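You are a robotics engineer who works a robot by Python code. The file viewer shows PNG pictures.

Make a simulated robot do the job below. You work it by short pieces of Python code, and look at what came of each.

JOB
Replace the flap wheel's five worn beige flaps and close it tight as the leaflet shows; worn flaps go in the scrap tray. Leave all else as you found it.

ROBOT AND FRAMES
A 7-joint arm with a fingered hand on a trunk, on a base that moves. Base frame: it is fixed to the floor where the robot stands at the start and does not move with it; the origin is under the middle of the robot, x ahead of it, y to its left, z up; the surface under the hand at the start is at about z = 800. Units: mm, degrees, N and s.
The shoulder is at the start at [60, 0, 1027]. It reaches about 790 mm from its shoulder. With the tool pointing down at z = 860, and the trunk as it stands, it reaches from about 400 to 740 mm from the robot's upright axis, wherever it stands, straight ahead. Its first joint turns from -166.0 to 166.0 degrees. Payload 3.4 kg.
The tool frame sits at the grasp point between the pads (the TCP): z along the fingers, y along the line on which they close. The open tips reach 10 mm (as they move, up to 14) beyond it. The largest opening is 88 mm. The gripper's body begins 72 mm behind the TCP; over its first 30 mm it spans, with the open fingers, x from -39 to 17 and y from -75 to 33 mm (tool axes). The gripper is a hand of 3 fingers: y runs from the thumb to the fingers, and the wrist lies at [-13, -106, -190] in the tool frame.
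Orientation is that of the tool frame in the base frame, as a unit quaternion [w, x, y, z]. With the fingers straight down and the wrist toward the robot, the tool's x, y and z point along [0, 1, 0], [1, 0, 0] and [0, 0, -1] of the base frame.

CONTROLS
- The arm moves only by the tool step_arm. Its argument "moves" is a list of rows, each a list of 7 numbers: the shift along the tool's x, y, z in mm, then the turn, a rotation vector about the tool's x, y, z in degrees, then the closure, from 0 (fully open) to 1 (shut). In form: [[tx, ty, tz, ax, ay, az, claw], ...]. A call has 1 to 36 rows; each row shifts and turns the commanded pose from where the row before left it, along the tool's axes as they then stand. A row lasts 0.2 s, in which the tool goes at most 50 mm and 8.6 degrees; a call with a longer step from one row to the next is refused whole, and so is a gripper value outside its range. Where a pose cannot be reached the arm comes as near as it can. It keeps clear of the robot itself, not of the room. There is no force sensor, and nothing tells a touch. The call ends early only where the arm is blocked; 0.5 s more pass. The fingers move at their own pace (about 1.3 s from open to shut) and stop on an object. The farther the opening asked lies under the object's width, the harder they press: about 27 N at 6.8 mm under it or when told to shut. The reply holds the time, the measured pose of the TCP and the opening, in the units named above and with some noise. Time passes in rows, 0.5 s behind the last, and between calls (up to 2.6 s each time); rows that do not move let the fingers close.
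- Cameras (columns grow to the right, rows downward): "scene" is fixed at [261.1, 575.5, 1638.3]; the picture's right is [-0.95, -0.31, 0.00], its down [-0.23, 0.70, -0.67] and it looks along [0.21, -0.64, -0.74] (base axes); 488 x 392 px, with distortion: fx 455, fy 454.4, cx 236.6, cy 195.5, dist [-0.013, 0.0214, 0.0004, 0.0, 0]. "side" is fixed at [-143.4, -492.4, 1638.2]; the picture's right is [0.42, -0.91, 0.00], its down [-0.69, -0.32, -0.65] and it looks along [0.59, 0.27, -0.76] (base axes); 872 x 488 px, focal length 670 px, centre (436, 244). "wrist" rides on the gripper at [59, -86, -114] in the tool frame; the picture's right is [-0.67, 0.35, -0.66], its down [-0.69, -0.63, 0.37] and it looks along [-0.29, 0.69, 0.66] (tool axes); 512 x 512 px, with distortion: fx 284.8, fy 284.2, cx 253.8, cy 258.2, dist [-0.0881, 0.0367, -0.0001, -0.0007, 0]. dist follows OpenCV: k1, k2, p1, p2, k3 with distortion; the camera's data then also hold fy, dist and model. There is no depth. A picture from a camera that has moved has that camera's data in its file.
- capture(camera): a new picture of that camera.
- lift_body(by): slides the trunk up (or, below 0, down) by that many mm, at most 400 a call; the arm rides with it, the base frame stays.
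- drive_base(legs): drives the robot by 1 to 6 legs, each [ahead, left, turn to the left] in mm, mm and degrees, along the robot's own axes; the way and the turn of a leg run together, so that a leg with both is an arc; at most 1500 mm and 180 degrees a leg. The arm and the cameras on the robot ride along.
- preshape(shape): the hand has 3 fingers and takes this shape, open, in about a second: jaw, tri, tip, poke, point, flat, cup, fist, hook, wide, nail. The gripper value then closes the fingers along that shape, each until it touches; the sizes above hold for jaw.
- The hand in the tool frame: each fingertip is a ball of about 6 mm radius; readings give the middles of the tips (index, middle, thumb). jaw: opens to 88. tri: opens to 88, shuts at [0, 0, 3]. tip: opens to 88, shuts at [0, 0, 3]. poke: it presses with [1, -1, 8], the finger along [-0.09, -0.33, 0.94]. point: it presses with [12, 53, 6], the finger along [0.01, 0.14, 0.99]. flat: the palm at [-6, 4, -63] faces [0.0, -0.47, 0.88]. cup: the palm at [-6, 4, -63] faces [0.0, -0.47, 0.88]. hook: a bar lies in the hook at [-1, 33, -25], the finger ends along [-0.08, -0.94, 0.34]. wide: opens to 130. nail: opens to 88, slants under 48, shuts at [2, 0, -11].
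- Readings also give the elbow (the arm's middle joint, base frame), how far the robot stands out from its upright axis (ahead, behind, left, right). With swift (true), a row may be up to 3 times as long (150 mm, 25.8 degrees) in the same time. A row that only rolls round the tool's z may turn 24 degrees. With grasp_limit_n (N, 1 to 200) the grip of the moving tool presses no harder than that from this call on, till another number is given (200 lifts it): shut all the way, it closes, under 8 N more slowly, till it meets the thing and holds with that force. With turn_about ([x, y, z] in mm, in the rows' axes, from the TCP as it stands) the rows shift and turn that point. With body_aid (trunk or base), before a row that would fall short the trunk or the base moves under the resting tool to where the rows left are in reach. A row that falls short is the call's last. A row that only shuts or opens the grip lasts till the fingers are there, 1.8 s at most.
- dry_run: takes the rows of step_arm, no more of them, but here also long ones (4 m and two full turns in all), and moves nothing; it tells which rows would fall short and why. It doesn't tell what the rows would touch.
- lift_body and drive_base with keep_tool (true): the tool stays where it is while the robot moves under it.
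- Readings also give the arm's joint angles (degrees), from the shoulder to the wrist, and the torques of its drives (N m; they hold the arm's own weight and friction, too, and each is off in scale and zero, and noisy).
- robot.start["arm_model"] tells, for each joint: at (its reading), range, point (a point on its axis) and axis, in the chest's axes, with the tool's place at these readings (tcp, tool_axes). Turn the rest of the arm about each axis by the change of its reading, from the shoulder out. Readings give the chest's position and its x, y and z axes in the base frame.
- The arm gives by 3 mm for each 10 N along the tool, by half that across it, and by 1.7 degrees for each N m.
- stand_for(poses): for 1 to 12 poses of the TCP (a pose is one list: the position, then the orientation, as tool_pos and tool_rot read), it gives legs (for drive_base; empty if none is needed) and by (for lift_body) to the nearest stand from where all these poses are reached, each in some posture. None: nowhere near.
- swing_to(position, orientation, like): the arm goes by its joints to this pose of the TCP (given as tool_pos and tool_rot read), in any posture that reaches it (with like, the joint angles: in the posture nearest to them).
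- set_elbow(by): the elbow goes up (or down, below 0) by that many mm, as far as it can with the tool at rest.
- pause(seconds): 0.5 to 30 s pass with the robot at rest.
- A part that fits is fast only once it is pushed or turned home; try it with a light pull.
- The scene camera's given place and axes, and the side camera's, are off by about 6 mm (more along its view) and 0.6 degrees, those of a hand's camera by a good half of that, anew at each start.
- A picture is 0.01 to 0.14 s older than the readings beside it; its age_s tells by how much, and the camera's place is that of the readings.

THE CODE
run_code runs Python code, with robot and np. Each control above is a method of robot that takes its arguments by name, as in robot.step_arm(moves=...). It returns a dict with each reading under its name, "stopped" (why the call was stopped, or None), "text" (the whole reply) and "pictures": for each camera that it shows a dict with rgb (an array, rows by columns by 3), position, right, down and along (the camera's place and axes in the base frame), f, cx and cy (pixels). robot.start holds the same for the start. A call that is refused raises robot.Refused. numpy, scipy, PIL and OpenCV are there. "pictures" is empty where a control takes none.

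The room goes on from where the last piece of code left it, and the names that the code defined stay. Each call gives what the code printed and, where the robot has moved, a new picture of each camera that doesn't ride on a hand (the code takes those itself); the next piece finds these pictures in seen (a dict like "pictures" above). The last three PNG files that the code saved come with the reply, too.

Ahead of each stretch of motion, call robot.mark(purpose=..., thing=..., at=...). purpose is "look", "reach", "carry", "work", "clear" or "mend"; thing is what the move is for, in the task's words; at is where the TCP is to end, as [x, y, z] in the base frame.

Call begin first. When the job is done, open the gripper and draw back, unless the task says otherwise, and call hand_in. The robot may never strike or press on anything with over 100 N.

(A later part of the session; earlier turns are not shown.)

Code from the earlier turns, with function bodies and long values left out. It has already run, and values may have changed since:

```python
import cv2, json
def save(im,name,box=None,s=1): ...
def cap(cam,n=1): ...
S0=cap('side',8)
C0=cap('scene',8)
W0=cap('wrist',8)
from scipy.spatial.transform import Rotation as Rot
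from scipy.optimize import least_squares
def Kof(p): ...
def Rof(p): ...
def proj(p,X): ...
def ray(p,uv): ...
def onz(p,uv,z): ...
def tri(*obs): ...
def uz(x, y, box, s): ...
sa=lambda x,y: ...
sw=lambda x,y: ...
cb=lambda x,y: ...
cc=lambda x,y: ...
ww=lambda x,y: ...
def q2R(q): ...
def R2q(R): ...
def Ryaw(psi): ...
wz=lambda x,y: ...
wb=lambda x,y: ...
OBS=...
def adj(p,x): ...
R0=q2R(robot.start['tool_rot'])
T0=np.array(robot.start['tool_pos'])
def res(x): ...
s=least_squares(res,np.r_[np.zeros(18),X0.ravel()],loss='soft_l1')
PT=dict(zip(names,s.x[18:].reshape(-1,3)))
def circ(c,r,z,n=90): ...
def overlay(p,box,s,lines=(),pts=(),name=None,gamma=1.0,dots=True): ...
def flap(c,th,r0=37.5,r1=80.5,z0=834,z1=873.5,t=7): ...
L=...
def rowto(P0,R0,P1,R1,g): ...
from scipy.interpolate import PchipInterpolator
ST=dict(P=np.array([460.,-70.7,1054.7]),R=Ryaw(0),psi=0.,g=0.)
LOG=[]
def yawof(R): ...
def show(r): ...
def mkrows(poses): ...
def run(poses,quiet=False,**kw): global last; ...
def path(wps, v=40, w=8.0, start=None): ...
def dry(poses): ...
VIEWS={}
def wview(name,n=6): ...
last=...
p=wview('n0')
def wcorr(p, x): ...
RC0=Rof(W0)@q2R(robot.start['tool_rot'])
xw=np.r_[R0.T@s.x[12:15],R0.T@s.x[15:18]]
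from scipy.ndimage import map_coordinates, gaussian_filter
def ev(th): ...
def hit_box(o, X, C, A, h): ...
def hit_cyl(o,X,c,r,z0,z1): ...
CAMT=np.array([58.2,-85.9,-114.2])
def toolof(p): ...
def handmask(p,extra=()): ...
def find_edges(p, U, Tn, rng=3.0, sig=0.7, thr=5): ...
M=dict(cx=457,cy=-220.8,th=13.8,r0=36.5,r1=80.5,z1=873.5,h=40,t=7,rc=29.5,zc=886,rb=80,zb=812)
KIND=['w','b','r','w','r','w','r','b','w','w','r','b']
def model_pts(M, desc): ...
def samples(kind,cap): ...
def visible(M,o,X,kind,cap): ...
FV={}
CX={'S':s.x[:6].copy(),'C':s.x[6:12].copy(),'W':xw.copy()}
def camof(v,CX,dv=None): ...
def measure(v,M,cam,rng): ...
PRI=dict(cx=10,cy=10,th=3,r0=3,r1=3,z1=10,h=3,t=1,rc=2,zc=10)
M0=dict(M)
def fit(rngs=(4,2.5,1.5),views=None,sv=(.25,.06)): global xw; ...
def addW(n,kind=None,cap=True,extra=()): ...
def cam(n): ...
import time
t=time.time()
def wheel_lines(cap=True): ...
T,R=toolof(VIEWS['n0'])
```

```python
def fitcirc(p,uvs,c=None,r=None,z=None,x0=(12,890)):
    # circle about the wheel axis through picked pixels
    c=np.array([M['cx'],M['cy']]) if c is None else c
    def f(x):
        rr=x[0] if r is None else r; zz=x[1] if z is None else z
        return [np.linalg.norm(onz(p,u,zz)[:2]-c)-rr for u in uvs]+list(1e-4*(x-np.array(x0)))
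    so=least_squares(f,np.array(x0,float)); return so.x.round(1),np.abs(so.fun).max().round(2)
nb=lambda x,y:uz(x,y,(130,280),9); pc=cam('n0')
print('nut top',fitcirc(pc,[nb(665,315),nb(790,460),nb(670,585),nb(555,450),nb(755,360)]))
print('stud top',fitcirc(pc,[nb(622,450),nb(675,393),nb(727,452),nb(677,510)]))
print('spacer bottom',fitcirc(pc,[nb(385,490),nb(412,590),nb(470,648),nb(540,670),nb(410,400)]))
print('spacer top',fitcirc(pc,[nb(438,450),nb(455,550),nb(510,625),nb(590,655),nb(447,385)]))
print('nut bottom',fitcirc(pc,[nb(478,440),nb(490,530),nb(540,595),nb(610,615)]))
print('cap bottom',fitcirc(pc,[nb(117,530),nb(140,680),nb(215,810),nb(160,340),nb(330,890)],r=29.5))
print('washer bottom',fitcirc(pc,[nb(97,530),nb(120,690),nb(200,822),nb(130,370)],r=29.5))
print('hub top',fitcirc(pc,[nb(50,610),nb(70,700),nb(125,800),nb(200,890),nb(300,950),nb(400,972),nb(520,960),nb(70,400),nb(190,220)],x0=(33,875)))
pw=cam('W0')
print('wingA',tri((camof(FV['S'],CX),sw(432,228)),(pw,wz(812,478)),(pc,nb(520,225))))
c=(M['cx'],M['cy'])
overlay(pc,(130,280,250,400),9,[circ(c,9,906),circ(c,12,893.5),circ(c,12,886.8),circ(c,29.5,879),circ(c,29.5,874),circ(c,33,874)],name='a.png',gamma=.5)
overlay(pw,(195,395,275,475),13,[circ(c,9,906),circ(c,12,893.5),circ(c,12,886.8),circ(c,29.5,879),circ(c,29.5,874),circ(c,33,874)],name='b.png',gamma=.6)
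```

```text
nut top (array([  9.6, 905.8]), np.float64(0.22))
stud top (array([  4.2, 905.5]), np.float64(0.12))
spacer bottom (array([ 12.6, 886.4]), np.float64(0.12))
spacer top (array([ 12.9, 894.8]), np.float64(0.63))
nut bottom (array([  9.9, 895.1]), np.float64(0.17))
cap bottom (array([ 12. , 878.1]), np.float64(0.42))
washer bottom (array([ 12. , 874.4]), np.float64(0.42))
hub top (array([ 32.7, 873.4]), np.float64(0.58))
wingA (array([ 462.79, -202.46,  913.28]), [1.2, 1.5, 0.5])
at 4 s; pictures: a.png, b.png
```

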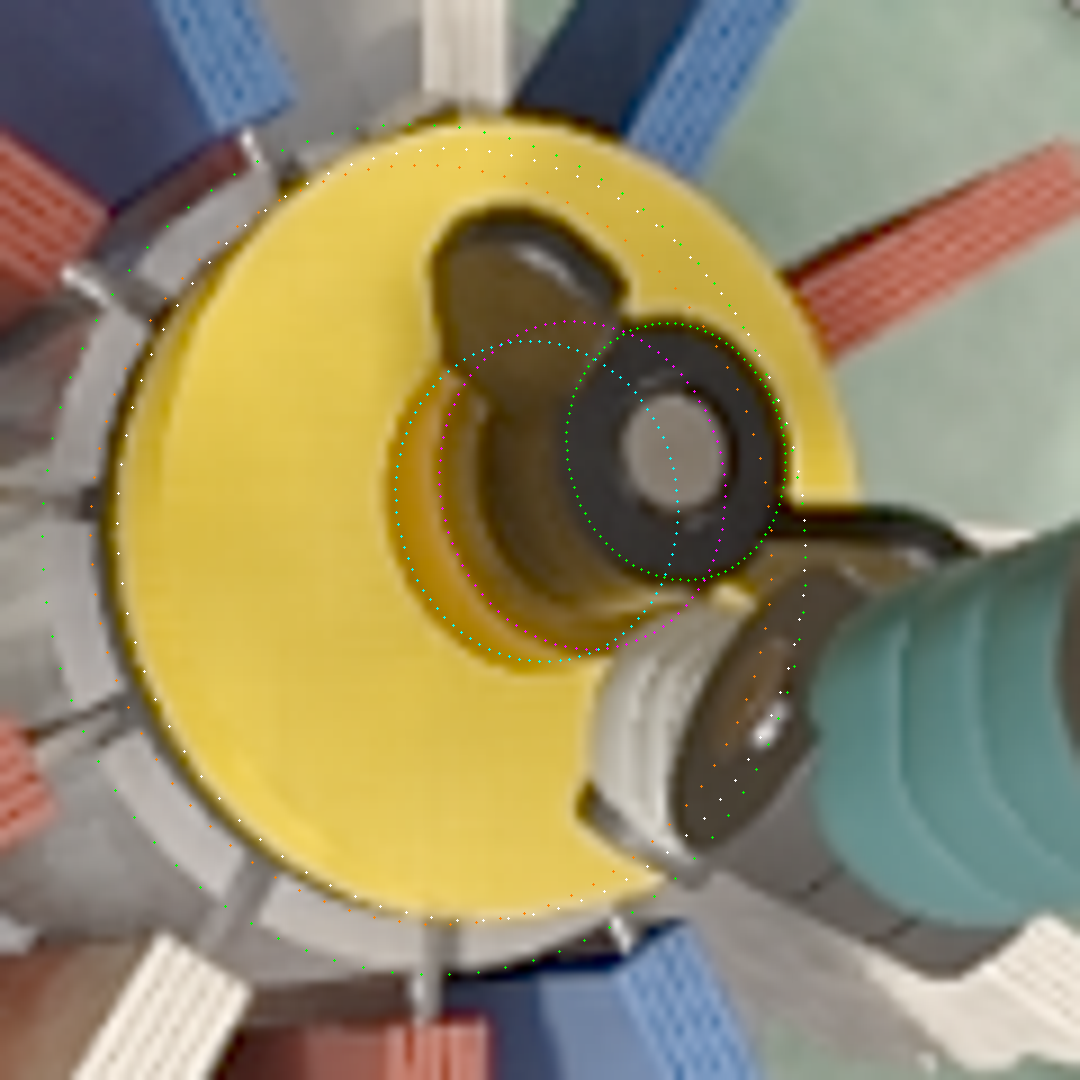

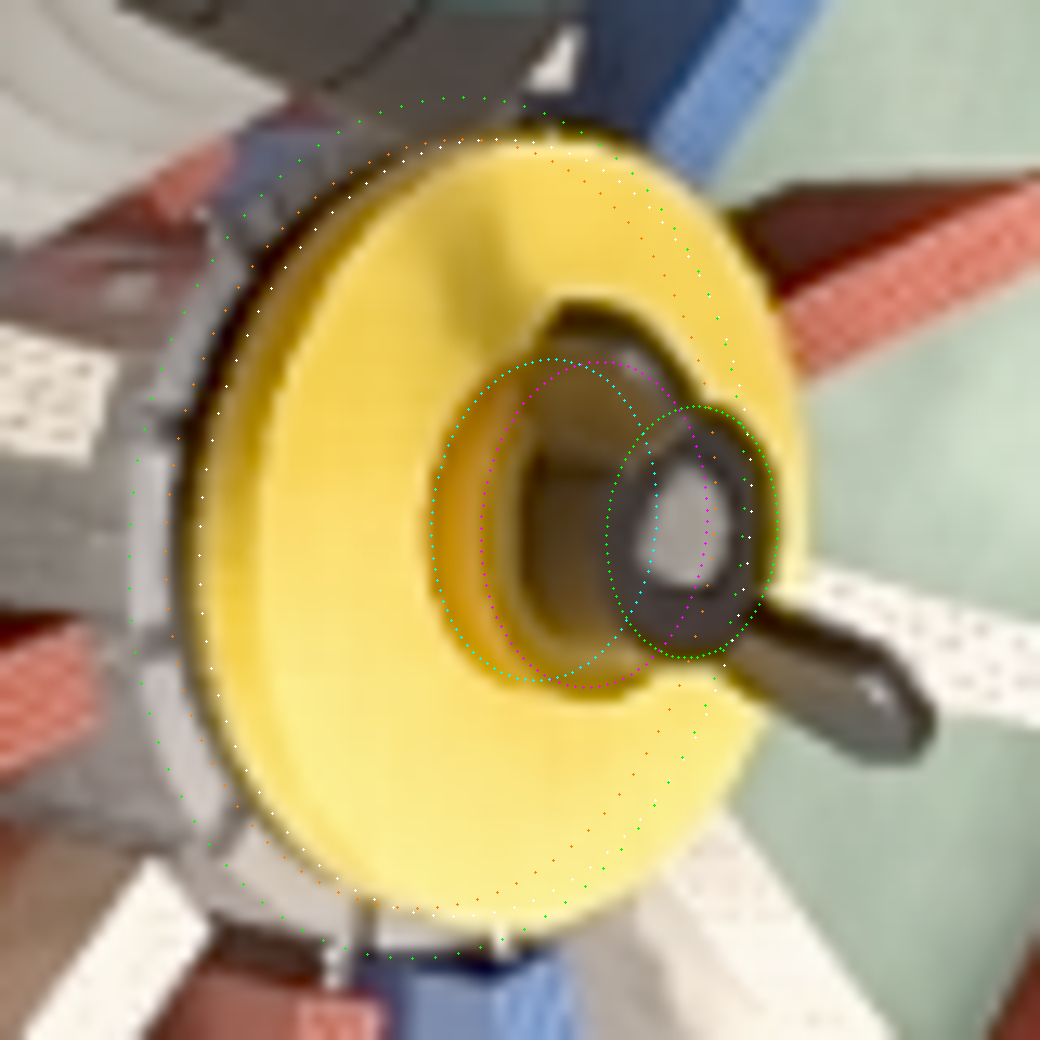

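```python
AX=np.array([M['cx'],M['cy']])
def about(ax,psi,z,off=(-1.5,0)):
    return np.r_[ax,z]-Ryaw(psi)@np.array([off[0],off[1],0])
ST['P']=ST['P']+np.array([1.8,2.6,1.6])
tg=about(AX,-19.5,906)
robot.mark(purpose='reach',thing='wing nut',at=list(tg))
run(path([(tg+[0,0,15],-19.5,0.5,20),(tg,-19.5,0.58,10)]))
p=wview('n1'); T,R=toolof(p)
overlay(cam('n1'),(120,210,340,430),5,wheel_lines()+[circ(AX,9.6,906)],[T+R@np.array(t) for t in last['fingertips']],name='a.png',gamma=.7)
print(last['text'])
```

```text
t 4.8 pos [ 455.4 -223.6  906.6] err [-0.54 -2.75  0.6 ] rot err [0.09 0.07 0.12] psi -19.5 w 36.7 stopped None
  tips [[4.8, 24.0, 2.9], [-9.0, 24.1, 3.0], [-0.2, -23.9, 2.0]] q [12.0, 15.0, -24.7, 116.7, 49.9, 19.7, -57.7] tau [0.44, -9.62, -0.43, -3.67, 0.25, -0.28, 0.03]
time: 4.8
tool_pos: [455.4, -223.6, 906.6]
tool_rot: [-0.001, 0.816, 0.578, 0.0]
grip_width: 36.7
shape: jaw
fingertips: [[4.8, 24.0, 2.9], [-9.0, 24.1, 3.0], [-0.2, -23.9, 2.0]]
joint angles: [12.0, 15.0, -24.7, 116.7, 49.9, 19.7, -57.7]
joint torques: [0.44, -9.62, -0.43, -3.67, 0.25, -0.28, 0.03]
elbow: [154.6, -33.8, 1268.7]
joints allow a turn about the tool's z of: [10.0, -150.0]
trunk travel left (down, up): [-500.0, 90.0]
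robot x, y, heading: [-2.7, -1.6, 0.0]
stands out: [505.0, 245.0, 241.0, 260.0]
chest position: [-0.0, 0.4, 1026.0]
chest axes: [[1.0, 0.0, 0.0004], [0.0, 1.0, -0.0002], [-0.0004, 0.0002, 1.0]]
at 5 s; pictures: scene, side, a.png
```

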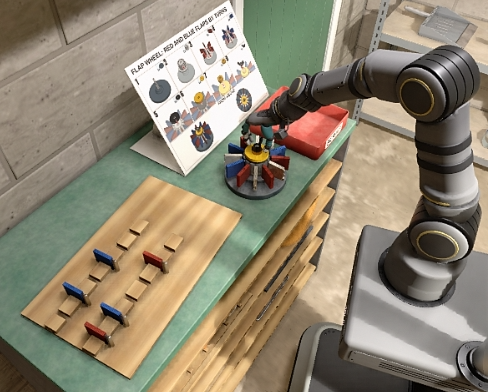

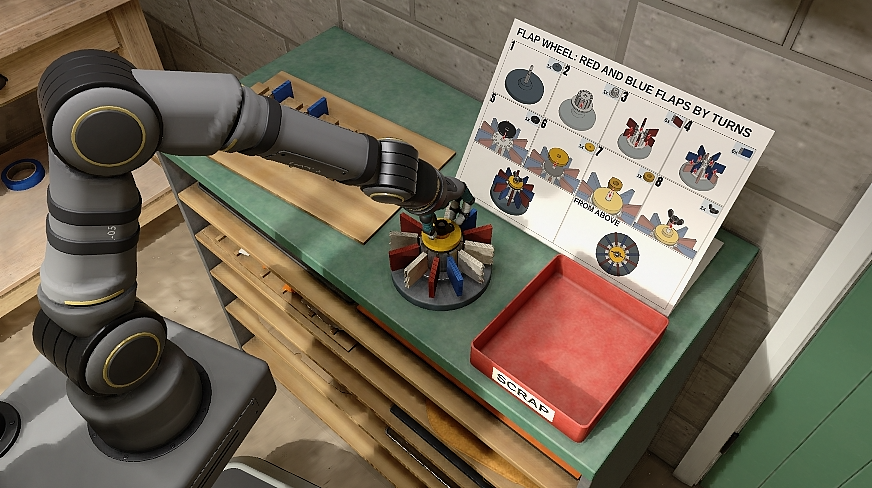

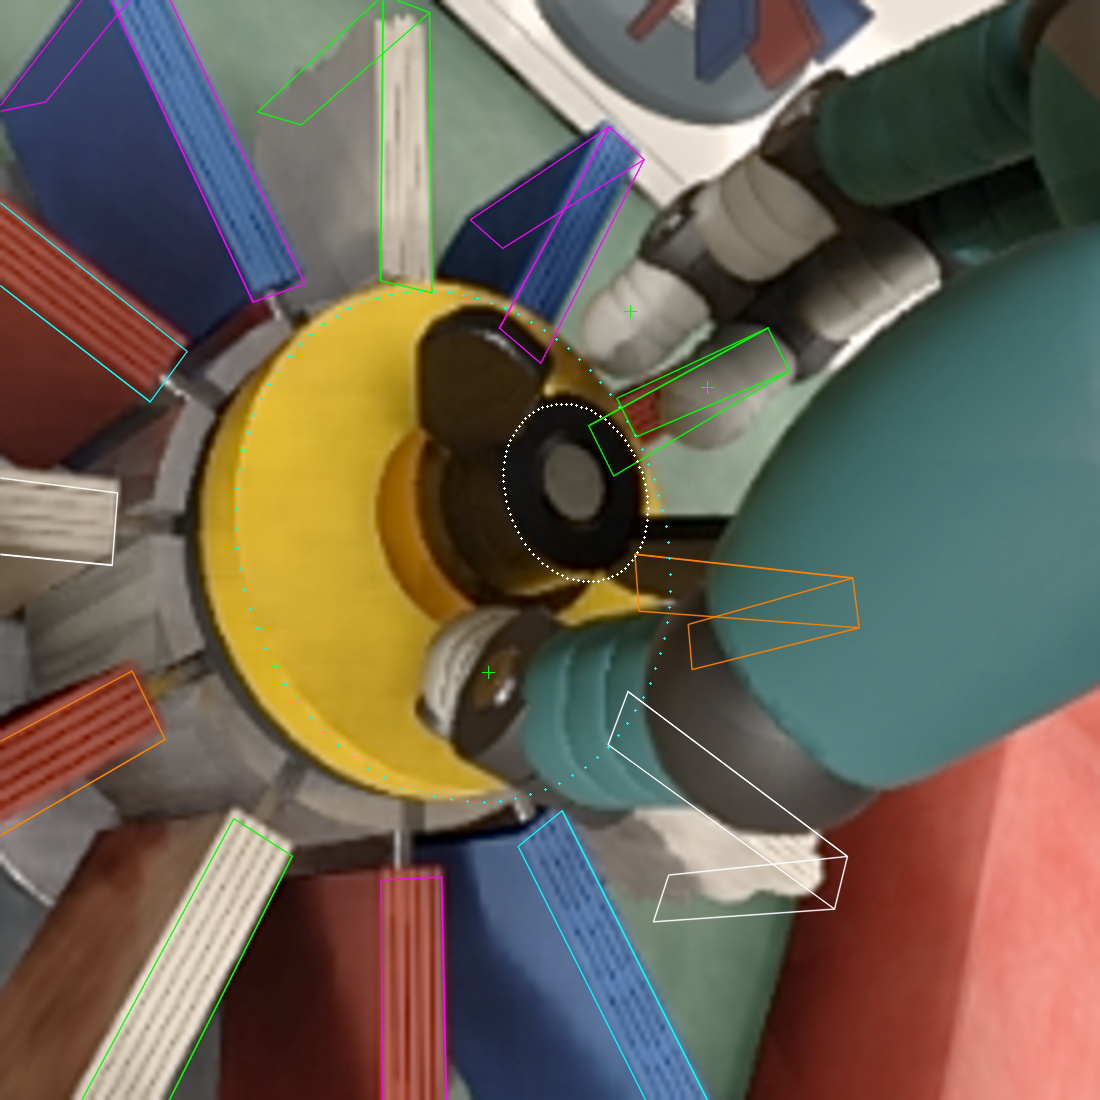

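```python
import re
def drytips(row):
    t=robot.dry_run(moves=[row])['text']; m=re.search(r'base frame\): (\[\[.*\]\])',t); return np.array(json.loads(m.group(1)))
def truecmd(n=10):
    tp=np.array(last['fingertips']); R=ST['R']; out=[]
    for i in range(n):
        d=R.T@np.array([i/n,((3*i)%n)/n,((7*i)%n)/n]); out.append((drytips(list(d)+[0,0,0,ST['g']])-(tp+d)@R.T).mean(0))
    return np.mean(out,0)
print(robot.dry_run(moves=[[0,0,0,0,0,0,ST['g']]]))
print(truecmd(),ST['P'],last['tool_pos'])
```

```text
{'stopped': None, 'text': 'every row is in reach\nfingertips at the last pose, as now bent (base frame): [[478.0, -227.0, 902.0], [474.0, -240.0, 902.0], [432.0, -216.0, 903.0]]', 'every row is in reach': '', 'fingertips at the last pose, as now bent (base frame)': [[478.0, -227.0, 902.0], [474.0, -240.0, 902.0], [432.0, -216.0, 903.0]], 'pictures': {}}
[ 454.14 -223.47  905.32] [ 455.94 -220.85  906.  ] [455.4, -223.6, 906.6]
at 5 s; pictures: scene, side
```

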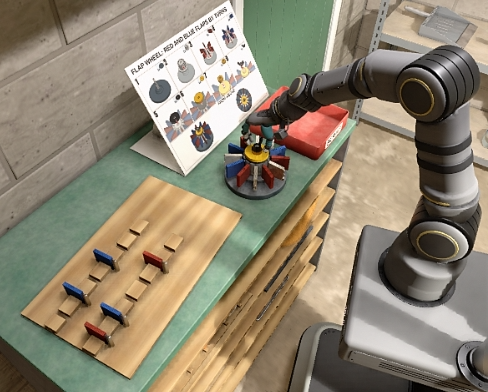

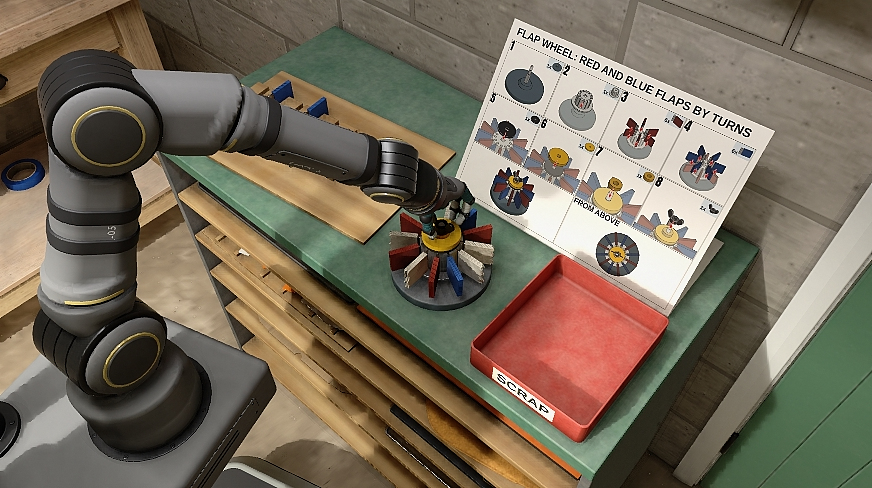

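```python
ST['P']=np.array([454.14,-223.45,905.3])
addW('n1'); fit(rngs=(3,1.5),sv=(.5,.1))
AX=np.array([M['cx'],M['cy']])
tg=about(AX,-19.5,905.3); print(tg)
robot.mark(purpose='reach',thing='wing nut',at=list(tg))
run([(tg+[-.7,.3,0],-19.5,.7),(tg+[-.7,.3,0],-19.5,1.0)]+[(tg+[-.7,.3,0],-19.5,1.0)],grasp_limit_n=200)
p=wview('n2'); T,R=toolof(p)
overlay(cam('n2'),(120,210,340,430),5,wheel_lines()+[circ(AX,9.6,906)],[T+R@np.array(t) for t in last['fingertips']],name='a.png',gamma=.7)
print(last['text'])
```

```text
S 251 med px 0.13 None
C 235 med px 0.17 None
W0 133 med px 0.12 [ 0.38 -0.21 -0.13 -0.05 -0.03 -0.04]
n0 239 med px 0.16 [ 0.09  0.28  0.19  0.05 -0.01  0.09]
n1 208 med px 0.18 [-0.4  -0.09 -0.05 -0.01  0.03 -0.07]
{'cx': 456.41, 'cy': -221.9, 'th': 14.21, 'r0': 36.42, 'r1': 81.4, 'z1': 872.53, 'h': 39.51, 't': 7.86, 'rc': 29.44, 'zc': 887.31, 'd0': -0.0, 'd1': 0.17, 'd2': -0.06, 'd3': -0.0, 'd4': 0.08, 'd5': 0.0, 'd6': -0.11, 'd7': -0.09, 'd8': 0.0, 'd9': 0.0, 'd10': 0.1, 'd11': 0.04}
sd [1.79 1.69 0.2  0.2  0.31 2.12 0.31 0.08 0.13 2.1 ]
{'S': array([-0.08, -1.33, -1.59,  0.1 ,  0.14,  0.26]), 'C': array([-3.98,  3.  ,  0.58,  0.13,  0.57, -0.12]), 'W': array([-2.69,  0.49, -0.29,  0.02, -0.13,  0.08])} sdW [1.57 1.64 1.84 0.12 0.11 0.16]
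[ 456.91 -220.49  905.3 ]
t 6.7 pos [ 457.5 -221.1  906.3] err [ 1.29 -0.91  1.  ] rot err [0.   0.   0.12] psi -19.5 w 9.5 stopped None
  tips [[4.9, 10.1, 3.6], [-9.0, 6.4, 4.0], [2.0, -14.4, 2.4]] q [11.3, 14.9, -24.8, 116.7, 49.3, 19.3, -56.7] tau [-1.49, -9.12, 0.77, -2.52, 0.21, 0.55, 0.23]
time: 6.7
tool_pos: [457.5, -221.1, 906.3]
tool_rot: [0.0, 0.816, 0.578, 0.0]
grip_width: 9.5
shape: jaw
fingertips: [[4.9, 10.1, 3.6], [-9.0, 6.4, 4.0], [2.0, -14.4, 2.4]]
joint angles: [11.3, 14.9, -24.8, 116.7, 49.3, 19.3, -56.7]
joint torques: [-1.49, -9.12, 0.77, -2.52, 0.21, 0.55, 0.23]
elbow: [156.2, -32.5, 1272.3]
joints allow a turn about the tool's z of: [10.0, -150.0]
trunk travel left (down, up): [-500.0, 90.0]
robot x, y, heading: [-2.7, -1.6, 0.0]
stands out: [494.0, 245.0, 240.0, 258.0]
chest position: [-0.1, 0.1, 1026.0]
chest axes: [[1.0, -0.0001, 0.0005], [0.0001, 1.0, 0.0], [-0.0005, 0.0, 1.0]]
at 7 s; pictures: scene, side, a.png
```

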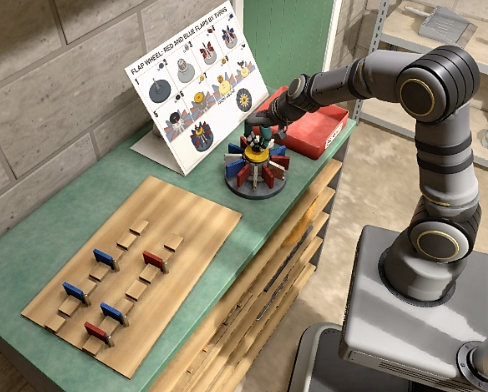

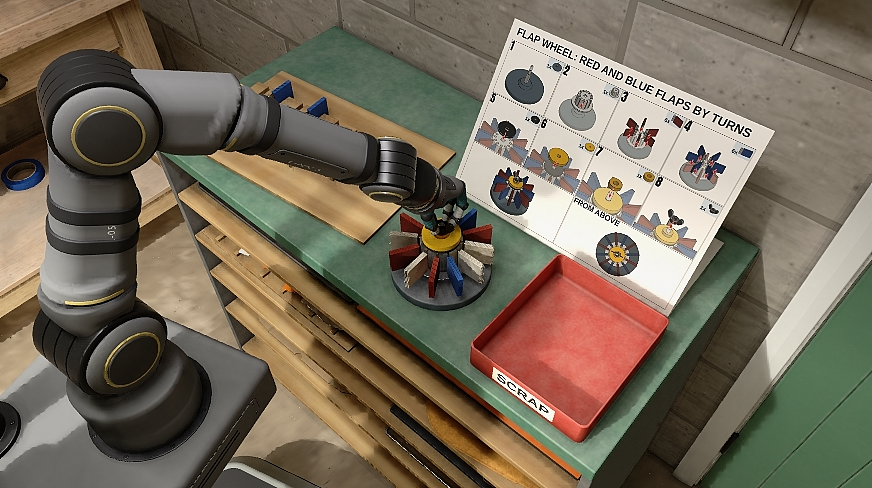

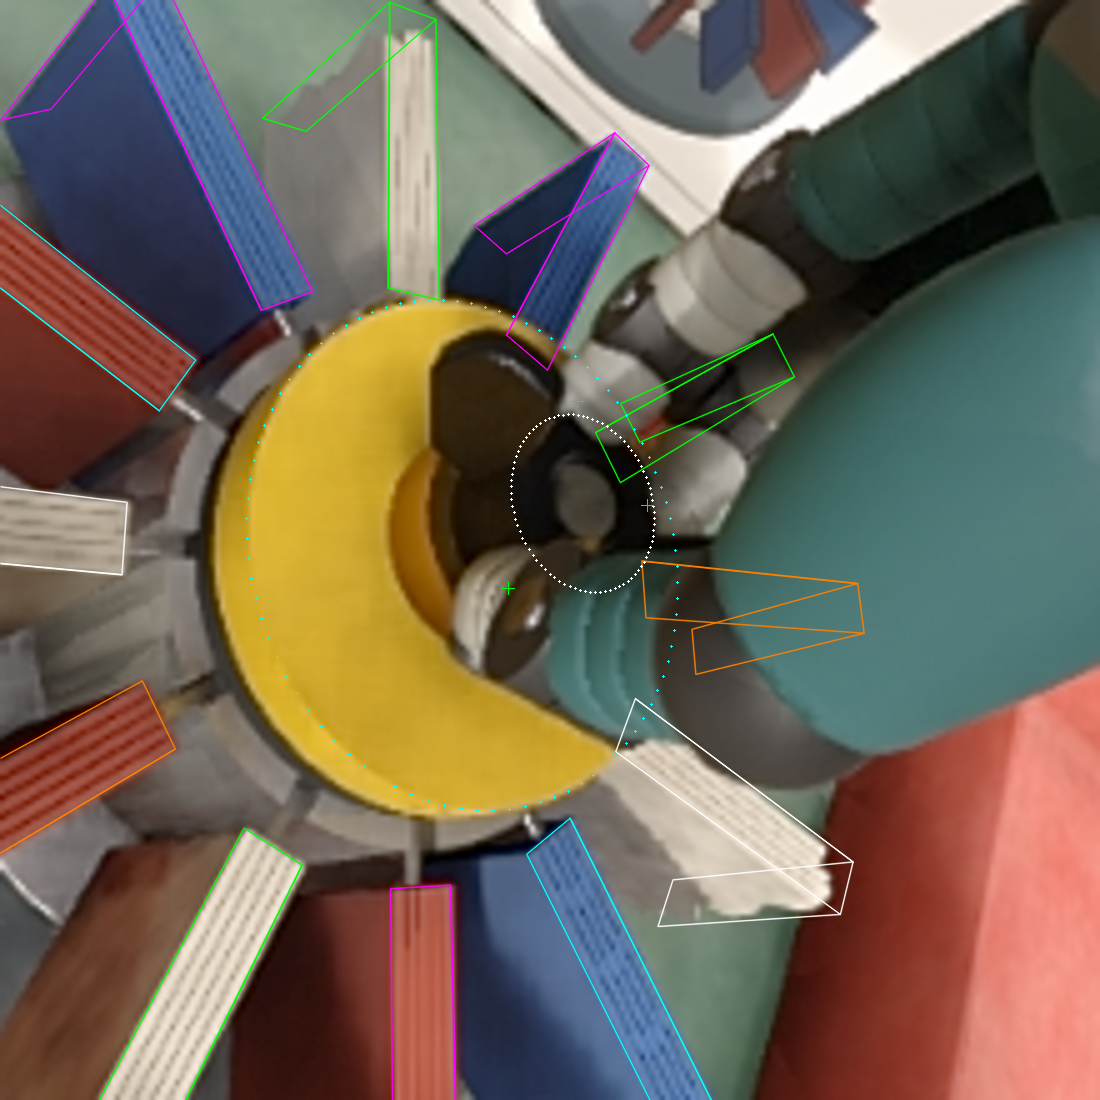

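```python
AXc=AX+np.array([-.7,.3])
def turn(psi1,z1,step=8.0,off=(-1.5,0),ax=None,g=None):
    ax=AXc if ax is None else ax
    n=int(np.ceil(abs(psi1-ST['psi'])/step)); p0=ST['psi']; z0=ST['P'][2]
    return [(about(ax,p0+(psi1-p0)*i/n,z0+(z1-z0)*i/n,off),p0+(psi1-p0)*i/n,ST['g'] if g is None else g) for i in range(1,n+1)]
robot.mark(purpose='work',thing='wing nut',at=list(about(AX,30.5,905.5)))
run(turn(30.5,905.5,step=6.5))
p=wview('n3'); T,R=toolof(p)
overlay(cam('n3'),(60,180,380,500),3.5,wheel_lines()+[circ(AX,9.6,906)],[T+R@np.array(t) for t in last['fingertips']],name='a.png',gamma=.7)
```

```text
t 8.8 pos [ 458.3 -222.1  907.6] err [ 3.35 -1.79  2.1 ] rot err [ 0.17 -0.63  0.01] psi 30.5 w 0.1 stopped None
  tips [[3.8, 5.5, 4.4], [-7.7, -10.7, -3.0], [14.6, 7.0, -4.5]] q [31.0, 27.4, -14.3, 97.8, 53.6, 56.9, -105.1] tau [-0.32, -9.5, 0.19, -0.09, -1.03, 1.82, 0.27]
at 9 s; pictures: scene, side, a.png
```

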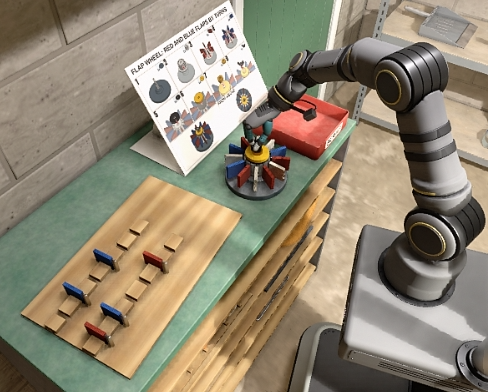

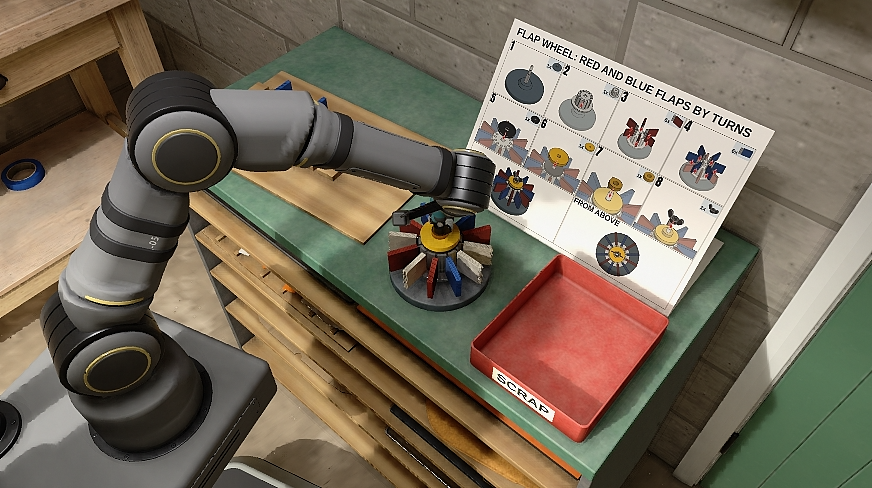

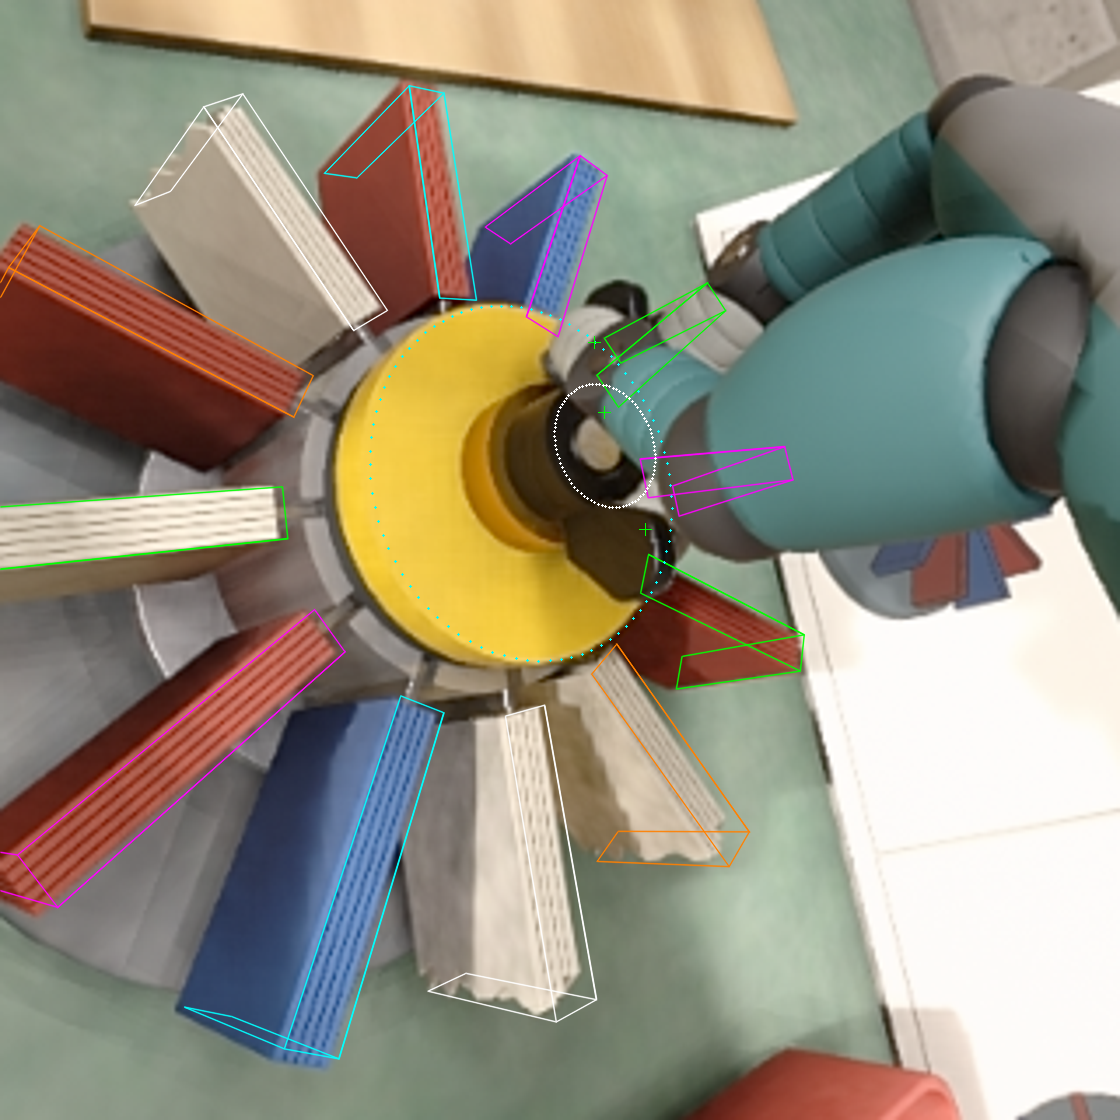

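```python
robot.mark(purpose='mend',thing='wing nut',at=list(about(AX,28,911,(2.5,0))))
tg=about(AX,28,911,(2.5,0))
run([(ST['P'].copy(),30.5,.66),(tg,28,.66),(tg,28,.66)])
p=wview('n4'); T,R=toolof(p)
overlay(cam('n4'),(60,180,380,500),3.5,wheel_lines()+[circ(AX,9.6,906)],[T+R@np.array(t) for t in last['fingertips']],name='a.png',gamma=.7)
```

```text
t 11.0 pos [ 458.1 -224.1  910.7] err [ 0.51  0.01 -0.3 ] rot err [ 0.16  0.04 -0.1 ] psi 28 w 31.6 stopped None
  tips [[5.0, 20.8, 2.8], [-8.6, 20.3, 3.4], [0.0, -21.2, 1.9]] q [30.3, 26.6, -15.0, 98.1, 53.0, 55.8, -102.1] tau [-0.27, -12.65, -1.16, -3.66, 0.46, 0.09, 0.07]
at 11 s; pictures: scene, side, a.png
```

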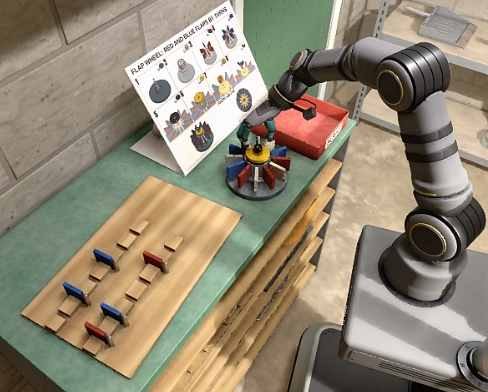

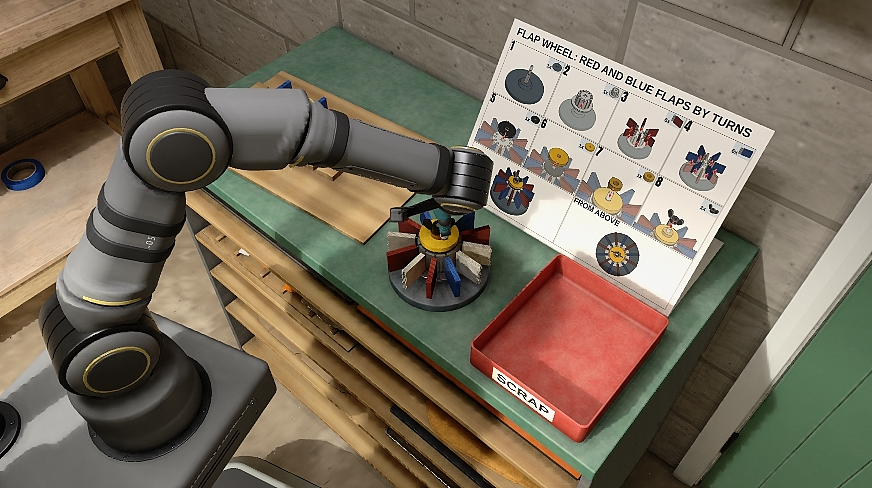

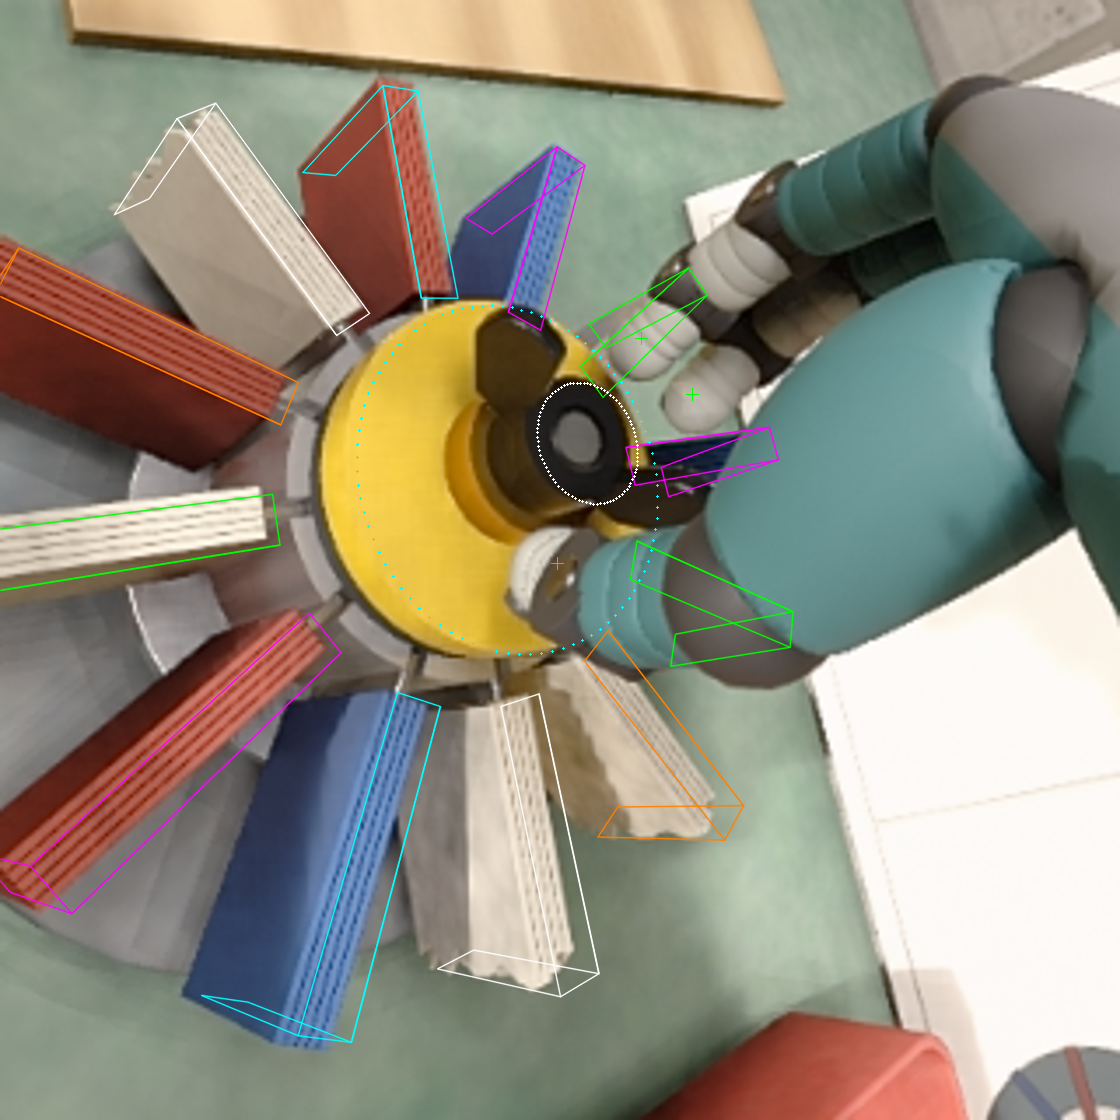

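```python
def wheelpose(views,Mi=None,rngs=(5,3,1.5),free=('cx','cy','th'),verbose=True):
    # views: list of (picture, camera, kind, cap, mask); fits the wheel's place only
    m=dict(Mi or M); vs=[dict(p=p,kind=k,cap=cp,mask=mk) for p,c,k,cp,mk in views]
    for rng in rngs:
        for v,w in zip(vs,views): measure(v,m,w[1],rng if w[0]['f']<300 else min(rng,2))
        def res(x):
            mm=dict(m); mm.update(zip(free,x)); r=[]
            for v,w in zip(vs,views):
                D,E,N=v['m']; e=((proj(w[1],model_pts(mm,D))-E)*N).sum(1); r.append(np.sign(e)*np.sqrt(np.log1p((e/(.3*rng))**2)))
            return np.concatenate(r)
        so=least_squares(res,[m[k] for k in free]); m.update(zip(free,so.x))
    if verbose: print({k:round(float(m[k]),2) for k in free},'n',len(so.fun),'med',np.median(np.abs(so.fun)).round(2))
    return m
CAP=True; KINDN=list(KIND)
def wv(n,extra=()): return (VIEWS[n],wcorr(VIEWS[n],CX['W']),KINDN,CAP,handmask(VIEWS[n],extra))
def fx(c):
    p=cap({'S':'side','C':'scene'}[c],3); return (p,adj(p,CX[c]),KINDN,CAP,None)
print(M['cx'],M['cy'],M['th'])
for n in('n1','n2','n3','n4'): print(n); wheelpose([wv(n)],free=('cx','cy','th','z1'))
a=fx('S'); b=fx('C'); wheelpose([a]); wheelpose([b])
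im=np.concatenate([S0['rgb'][180:330,370:520],a[0]['rgb'][180:330,370:520]],1); save(im,'a.png',s=5)
save(255*(VIEWS['n4']['rgb']/255)**.6,'b.png',(160,250,290,380),8)
```

```text
456.4121445873383 -221.90145489620397 14.214427438403778
n1
{'cx': 457.04, 'cy': -221.72, 'th': 14.29, 'z1': 872.52} n 207 med 0.38
n2
{'cx': 456.34, 'cy': -222.03, 'th': 14.29, 'z1': 872.54} n 215 med 0.37
n3
{'cx': 454.67, 'cy': -221.32, 'th': 14.32, 'z1': 873.12} n 185 med 0.38
n4
{'cx': 454.23, 'cy': -220.6, 'th': 13.47, 'z1': 873.41} n 194 med 0.4
{'cx': 453.51, 'cy': -219.42, 'th': 14.15} n 222 med 0.33
{'cx': 453.75, 'cy': -219.61, 'th': 14.1} n 226 med 0.35
at 11 s; pictures: a.png, b.png
```

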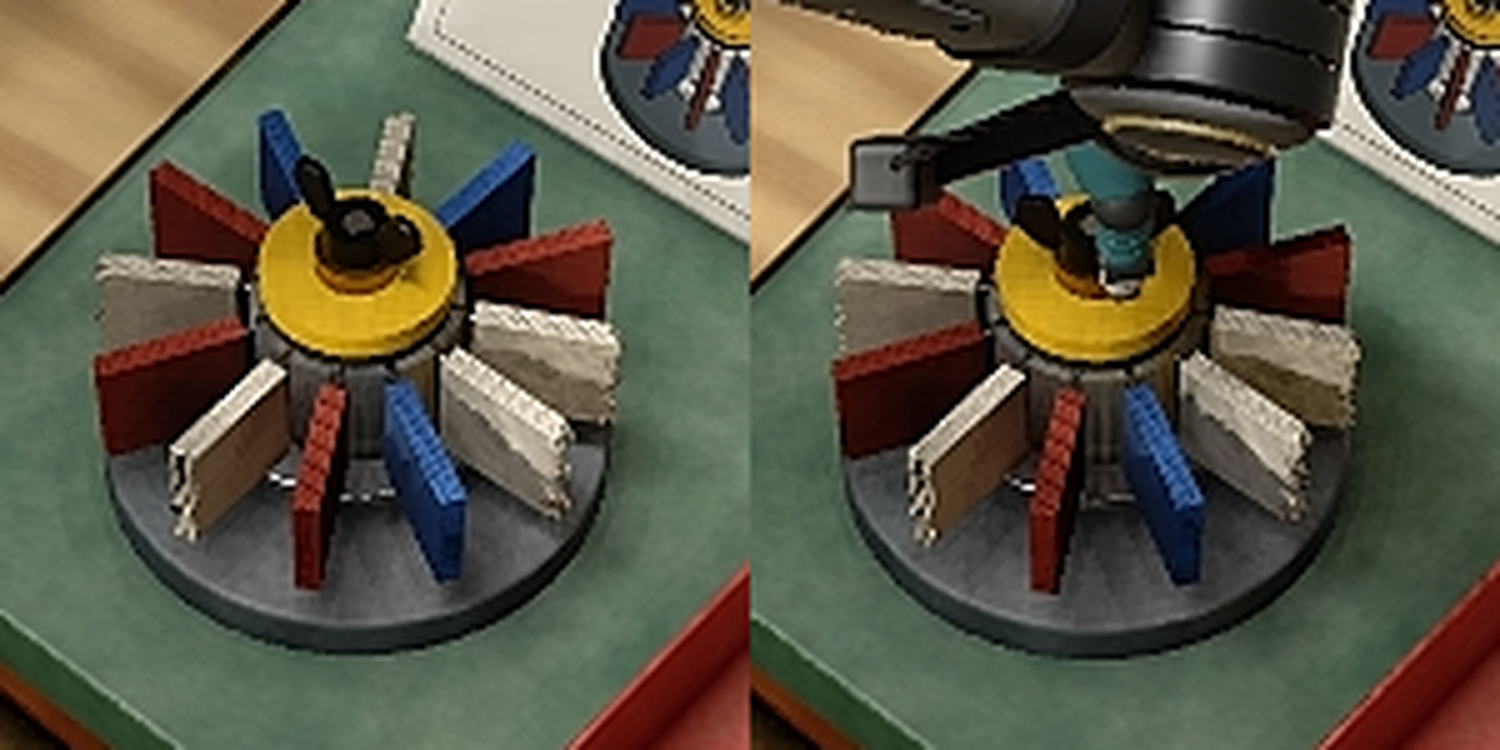

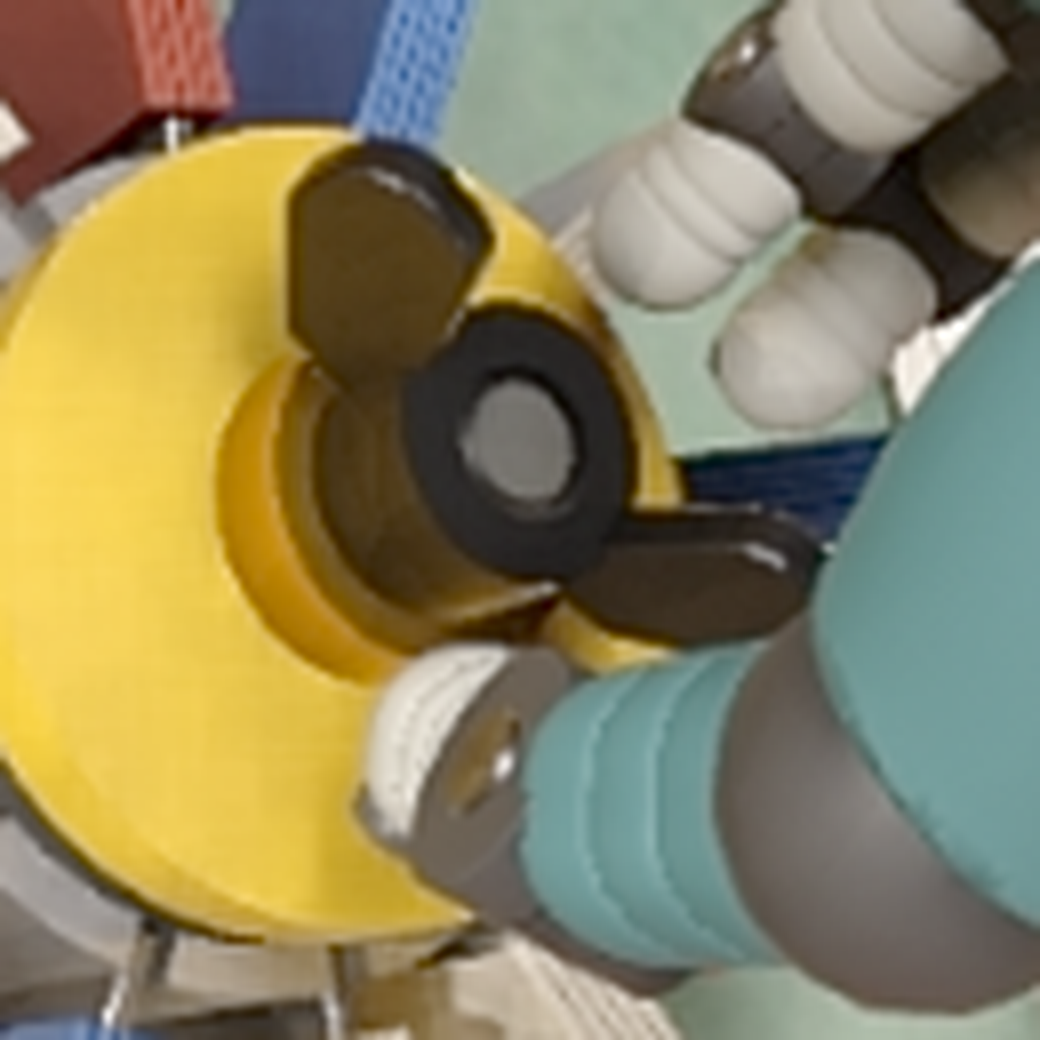

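```python
def relcam(n,extra=(),rngs=(6,3,1.5),sv=(2.,.7),verbose=True,Mi=None):
    # the wrist camera's pose against the wheel model; also the hand's true pose
    m=Mi or M; p=VIEWS[n]; c0=wcorr(p,CX['W']); T,R=toolof(p); v=dict(p=p,kind=KINDN,cap=CAP,mask=handmask(p,extra)); x=np.zeros(6)
    def cm(x):
        dR=Rot.from_rotvec(np.radians(x[3:])).as_matrix(); return adj(c0,np.r_[x[:3]+(dR-np.eye(3))@(c0['position']-T),x[3:]])
    for rng in rngs:
        measure(v,m,cm(x),rng); D,E,N=v['m']; X=model_pts(m,D)
        def res(x):
            e=((proj(cm(x),X)-E)*N).sum(1); return np.r_[np.sign(e)*np.sqrt(np.log1p((e/(.27*rng))**2))*.6,x[:3]/sv[0],x[3:]/sv[1]]
        so=least_squares(res,x); x=so.x
    c=cm(x); c['T']=T+x[:3]; c['R']=Rot.from_rotvec(np.radians(x[3:])).as_matrix()@R; c['x']=x; p['rel']=c
    if verbose: print(n,'hand true',c['T'],'yaw',round(yawof(c['R']),2),'true-read',x,'n',len(D),'med',np.median(np.abs(so.fun[:-6])).round(2))
    return c
Mold=dict(M); c_n0=relcam('n0'); c_n1=relcam('n1')
M.update(cx=453.65,cy=-219.55,th=14.14); AX=np.array([M['cx'],M['cy']])
c4=relcam('n4'); c3=relcam('n3')
def onplane(p,uv,P0,nrm):
    o,v=ray(p,uv); return o+v*((np.array(P0)-o)@nrm)/(v@nrm)
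n4b=lambda x,y:uz(x,y,(160,250),8)
def axisz(c,uv,ax):
    o,v=ray(c,uv); t=((ax-o[:2])@v[:2])/(v[:2]@v[:2]); X=o+v*t; return round(X[2],2),np.linalg.norm(X[:2]-ax).round(2)
print('stud',axisz(c4,n4b(518,440),AX),axisz(c_n0,nb(675,451),np.array([Mold['cx'],Mold['cy']])))
print('nut top',fitcirc(c4,[n4b(402,410),n4b(500,303),n4b(635,470),n4b(545,580),n4b(440,520),n4b(600,360)]))
for ang in(112,116,120,124,128):
    e=ev(ang); nrm=np.array([-e[1],e[0],0]); P0=np.r_[AX,0]+nrm*2.3*np.sign((c4['position']-np.r_[AX,0])@nrm)
    f=lambda u:(lambda X:(round((X-P0)@e,1),round(X[2],1)))(onplane(c4,n4b(*u),P0,nrm))
    print(ang,[f(u) for u in[(330,370),(290,325),(290,205),(335,165),(400,180),(470,255)]],'|',[f(u) for u in[(570,590),(690,640),(770,620),(810,580),(770,545),(650,545)]])
```

```text
n0 hand true [ 459.03 -216.51  946.33] yaw -18.71 true-read [0.42 0.45 0.1  0.06 0.11 0.07] n 242 med 0.22
n1 hand true [ 456.27 -223.96  906.6 ] yaw -19.41 true-read [-0.61 -0.16 -0.01 -0.05  0.02 -0.09] n 207 med 0.24
n4 hand true [ 457.39 -223.69  910.34] yaw 28.56 true-read [-0.3   0.96 -1.18  0.17  0.11  0.72] n 193 med 0.2
n3 hand true [ 457.18 -221.57  906.9 ] yaw 30.51 true-read [-0.82  1.67 -0.87  0.16  0.06 -0.12] n 186 med 0.19
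stud (np.float64(905.45), np.float64(0.16)) (np.float64(905.98), np.float64(0.03))
nut top (array([  9.5, 906.1]), np.float64(0.19))
112 [(np.float64(11.4), np.float64(898.4)), (np.float64(15.5), np.float64(898.5)), (np.float64(22.4), np.float64(907.4)), (np.float64(23.0), np.float64(913.6)), (np.float64(20.1), np.float64(917.3)), (np.float64(13.8), np.float64(917.6))] | [(np.float64(-10.6), np.float64(901.5)), (np.float64(-17.3), np.float64(907.7)), (np.float64(-17.7), np.float64(915.5)), (np.float64(-15.7), np.float64(921.2)), (np.float64(-12.4), np.float64(920.5)), (np.float64(-9.4), np.float64(911.5))]
116 [(np.float64(11.9), np.float64(899.6)), (np.float64(16.0), np.float64(900.1)), (np.float64(23.0), np.float64(909.6)), (np.float64(23.6), np.float64(915.7)), (np.float64(20.6), np.float64(919.1)), (np.float64(14.3), np.float64(918.8))] | [(np.float64(-10.9), np.float64(900.5)), (np.float64(-18.0), np.float64(906.0)), (np.float64(-18.4), np.float64(913.9)), (np.float64(-16.3), np.float64(919.8)), (np.float64(-12.8), np.float64(919.5)), (np.float64(-9.7), np.float64(910.6))]
120 [(np.float64(12.4), np.float64(900.9)), (np.float64(16.6), np.float64(901.8)), (np.float64(23.6), np.float64(911.8)), (np.float64(24.2), np.float64(917.9)), (np.float64(21.3), np.float64(921.0)), (np.float64(14.8), np.float64(920.1))] | [(np.float64(-11.3), np.float64(899.3)), (np.float64(-18.9), np.float64(904.2)), (np.float64(-19.3), np.float64(912.1)), (np.float64(-17.1), np.float64(918.3)), (np.float64(-13.3), np.float64(918.3)), (np.float64(-10.0), np.float64(909.6))]
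124 [(np.float64(13.0), np.float64(902.3)), (np.float64(17.4), np.float64(903.7)), (np.float64(24.4), np.float64(914.2)), (np.float64(25.0), np.float64(920.2)), (np.float64(22.1), np.float64(922.9)), (np.float64(15.5), np.float64(921.5))] | [(np.float64(-11.8), np.float64(898.0)), (np.float64(-20.0), np.float64(902.1)), (np.float64(-20.5), np.float64(910.1)), (np.float64(-18.1), np.float64(916.6)), (np.float64(-14.0), np.float64(917.0)), (np.float64(-10.4), np.float64(908.6))]
128 [(np.float64(13.8), np.float64(903.8)), (np.float64(18.2), np.float64(905.7)), (np.float64(25.4), np.float64(916.8)), (np.float64(26.0), np.float64(922.6)), (np.float64(23.0), np.float64(925.1)), (np.float64(16.4), np.float64(923.0))] | [(np.float64(-12.5), np.float64(896.5)), (np.float64(-21.4), np.float64(899.7)), (np.float64(-21.9), np.float64(907.8)), (np.float64(-19.3), np.float64(914.7)), (np.float64(-14.8), np.float64(915.5)), (np.float64(-11.0), np.float64(907.4))]
at 11 s; pictures: none, as the robot has not moved
```

```python
THUMB=np.array([-0.4,-50.3,0.9])
def crankpose(ax,a,r,z,psi,tip=THUMB): return np.r_[ax,z]+r*ev(a)-Ryaw(psi)@tip
def crank(ax,a0,a1,z0,z1,r=20.5,step=22.5,g=0.):
    n=int(np.ceil(abs(a1-a0)/step)); psi=ST['psi']
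    return [(crankpose(ax,a0+(a1-a0)*i/n,r,z0+(z1-z0)*i/n,psi),psi,g) for i in range(1,n+1)]
bias=np.array([0.,-0.3,0])
p1=crankpose(AX,208,23,909.5,28); P0=ST['P'].copy()
robot.mark(purpose='work',thing='wing nut',at=list(crankpose(AX,208,20.5,910.5,28)))
pre=[(P0+(p1-P0)*f,28,g) for f,g in[(0.0,.5),(.15,.33),(.4,.16),(.65,0),(.9,0),(1,0)]]
run(pre+crank(AX,208,568,909.5,910.5))
p=wview('n5'); c5=relcam('n5')
overlay(c5,(110,290,290,470),6,wheel_lines()+[circ(AX,9.5,906.1)],[c5['T']+c5['R']@np.array(t) for t in last['fingertips']],name='a.png',gamma=.6)
```

```text
t 16.4 pos [ 479.8 -204.3  911.7] err [0.03 0.91 0.3 ] rot err [ 0.1  -0.06 -0.42] psi 28 w 85.3 stopped None
  tips [[4.8, 47.5, 3.0], [-9.1, 49.0, 4.7], [1.0, -53.9, 0.2]] q [25.5, 27.5, -16.2, 96.9, 54.1, 54.1, -99.0] tau [0.34, -13.96, -1.02, -4.47, 0.59, -0.34, -0.1]
n5 hand true [ 479.77 -204.81  911.29] yaw 27.65 true-read [-0.02 -0.38  0.13  0.11 -0.01 -0.05] n 170 med 0.22
at 17 s; pictures: scene, side, a.png
```

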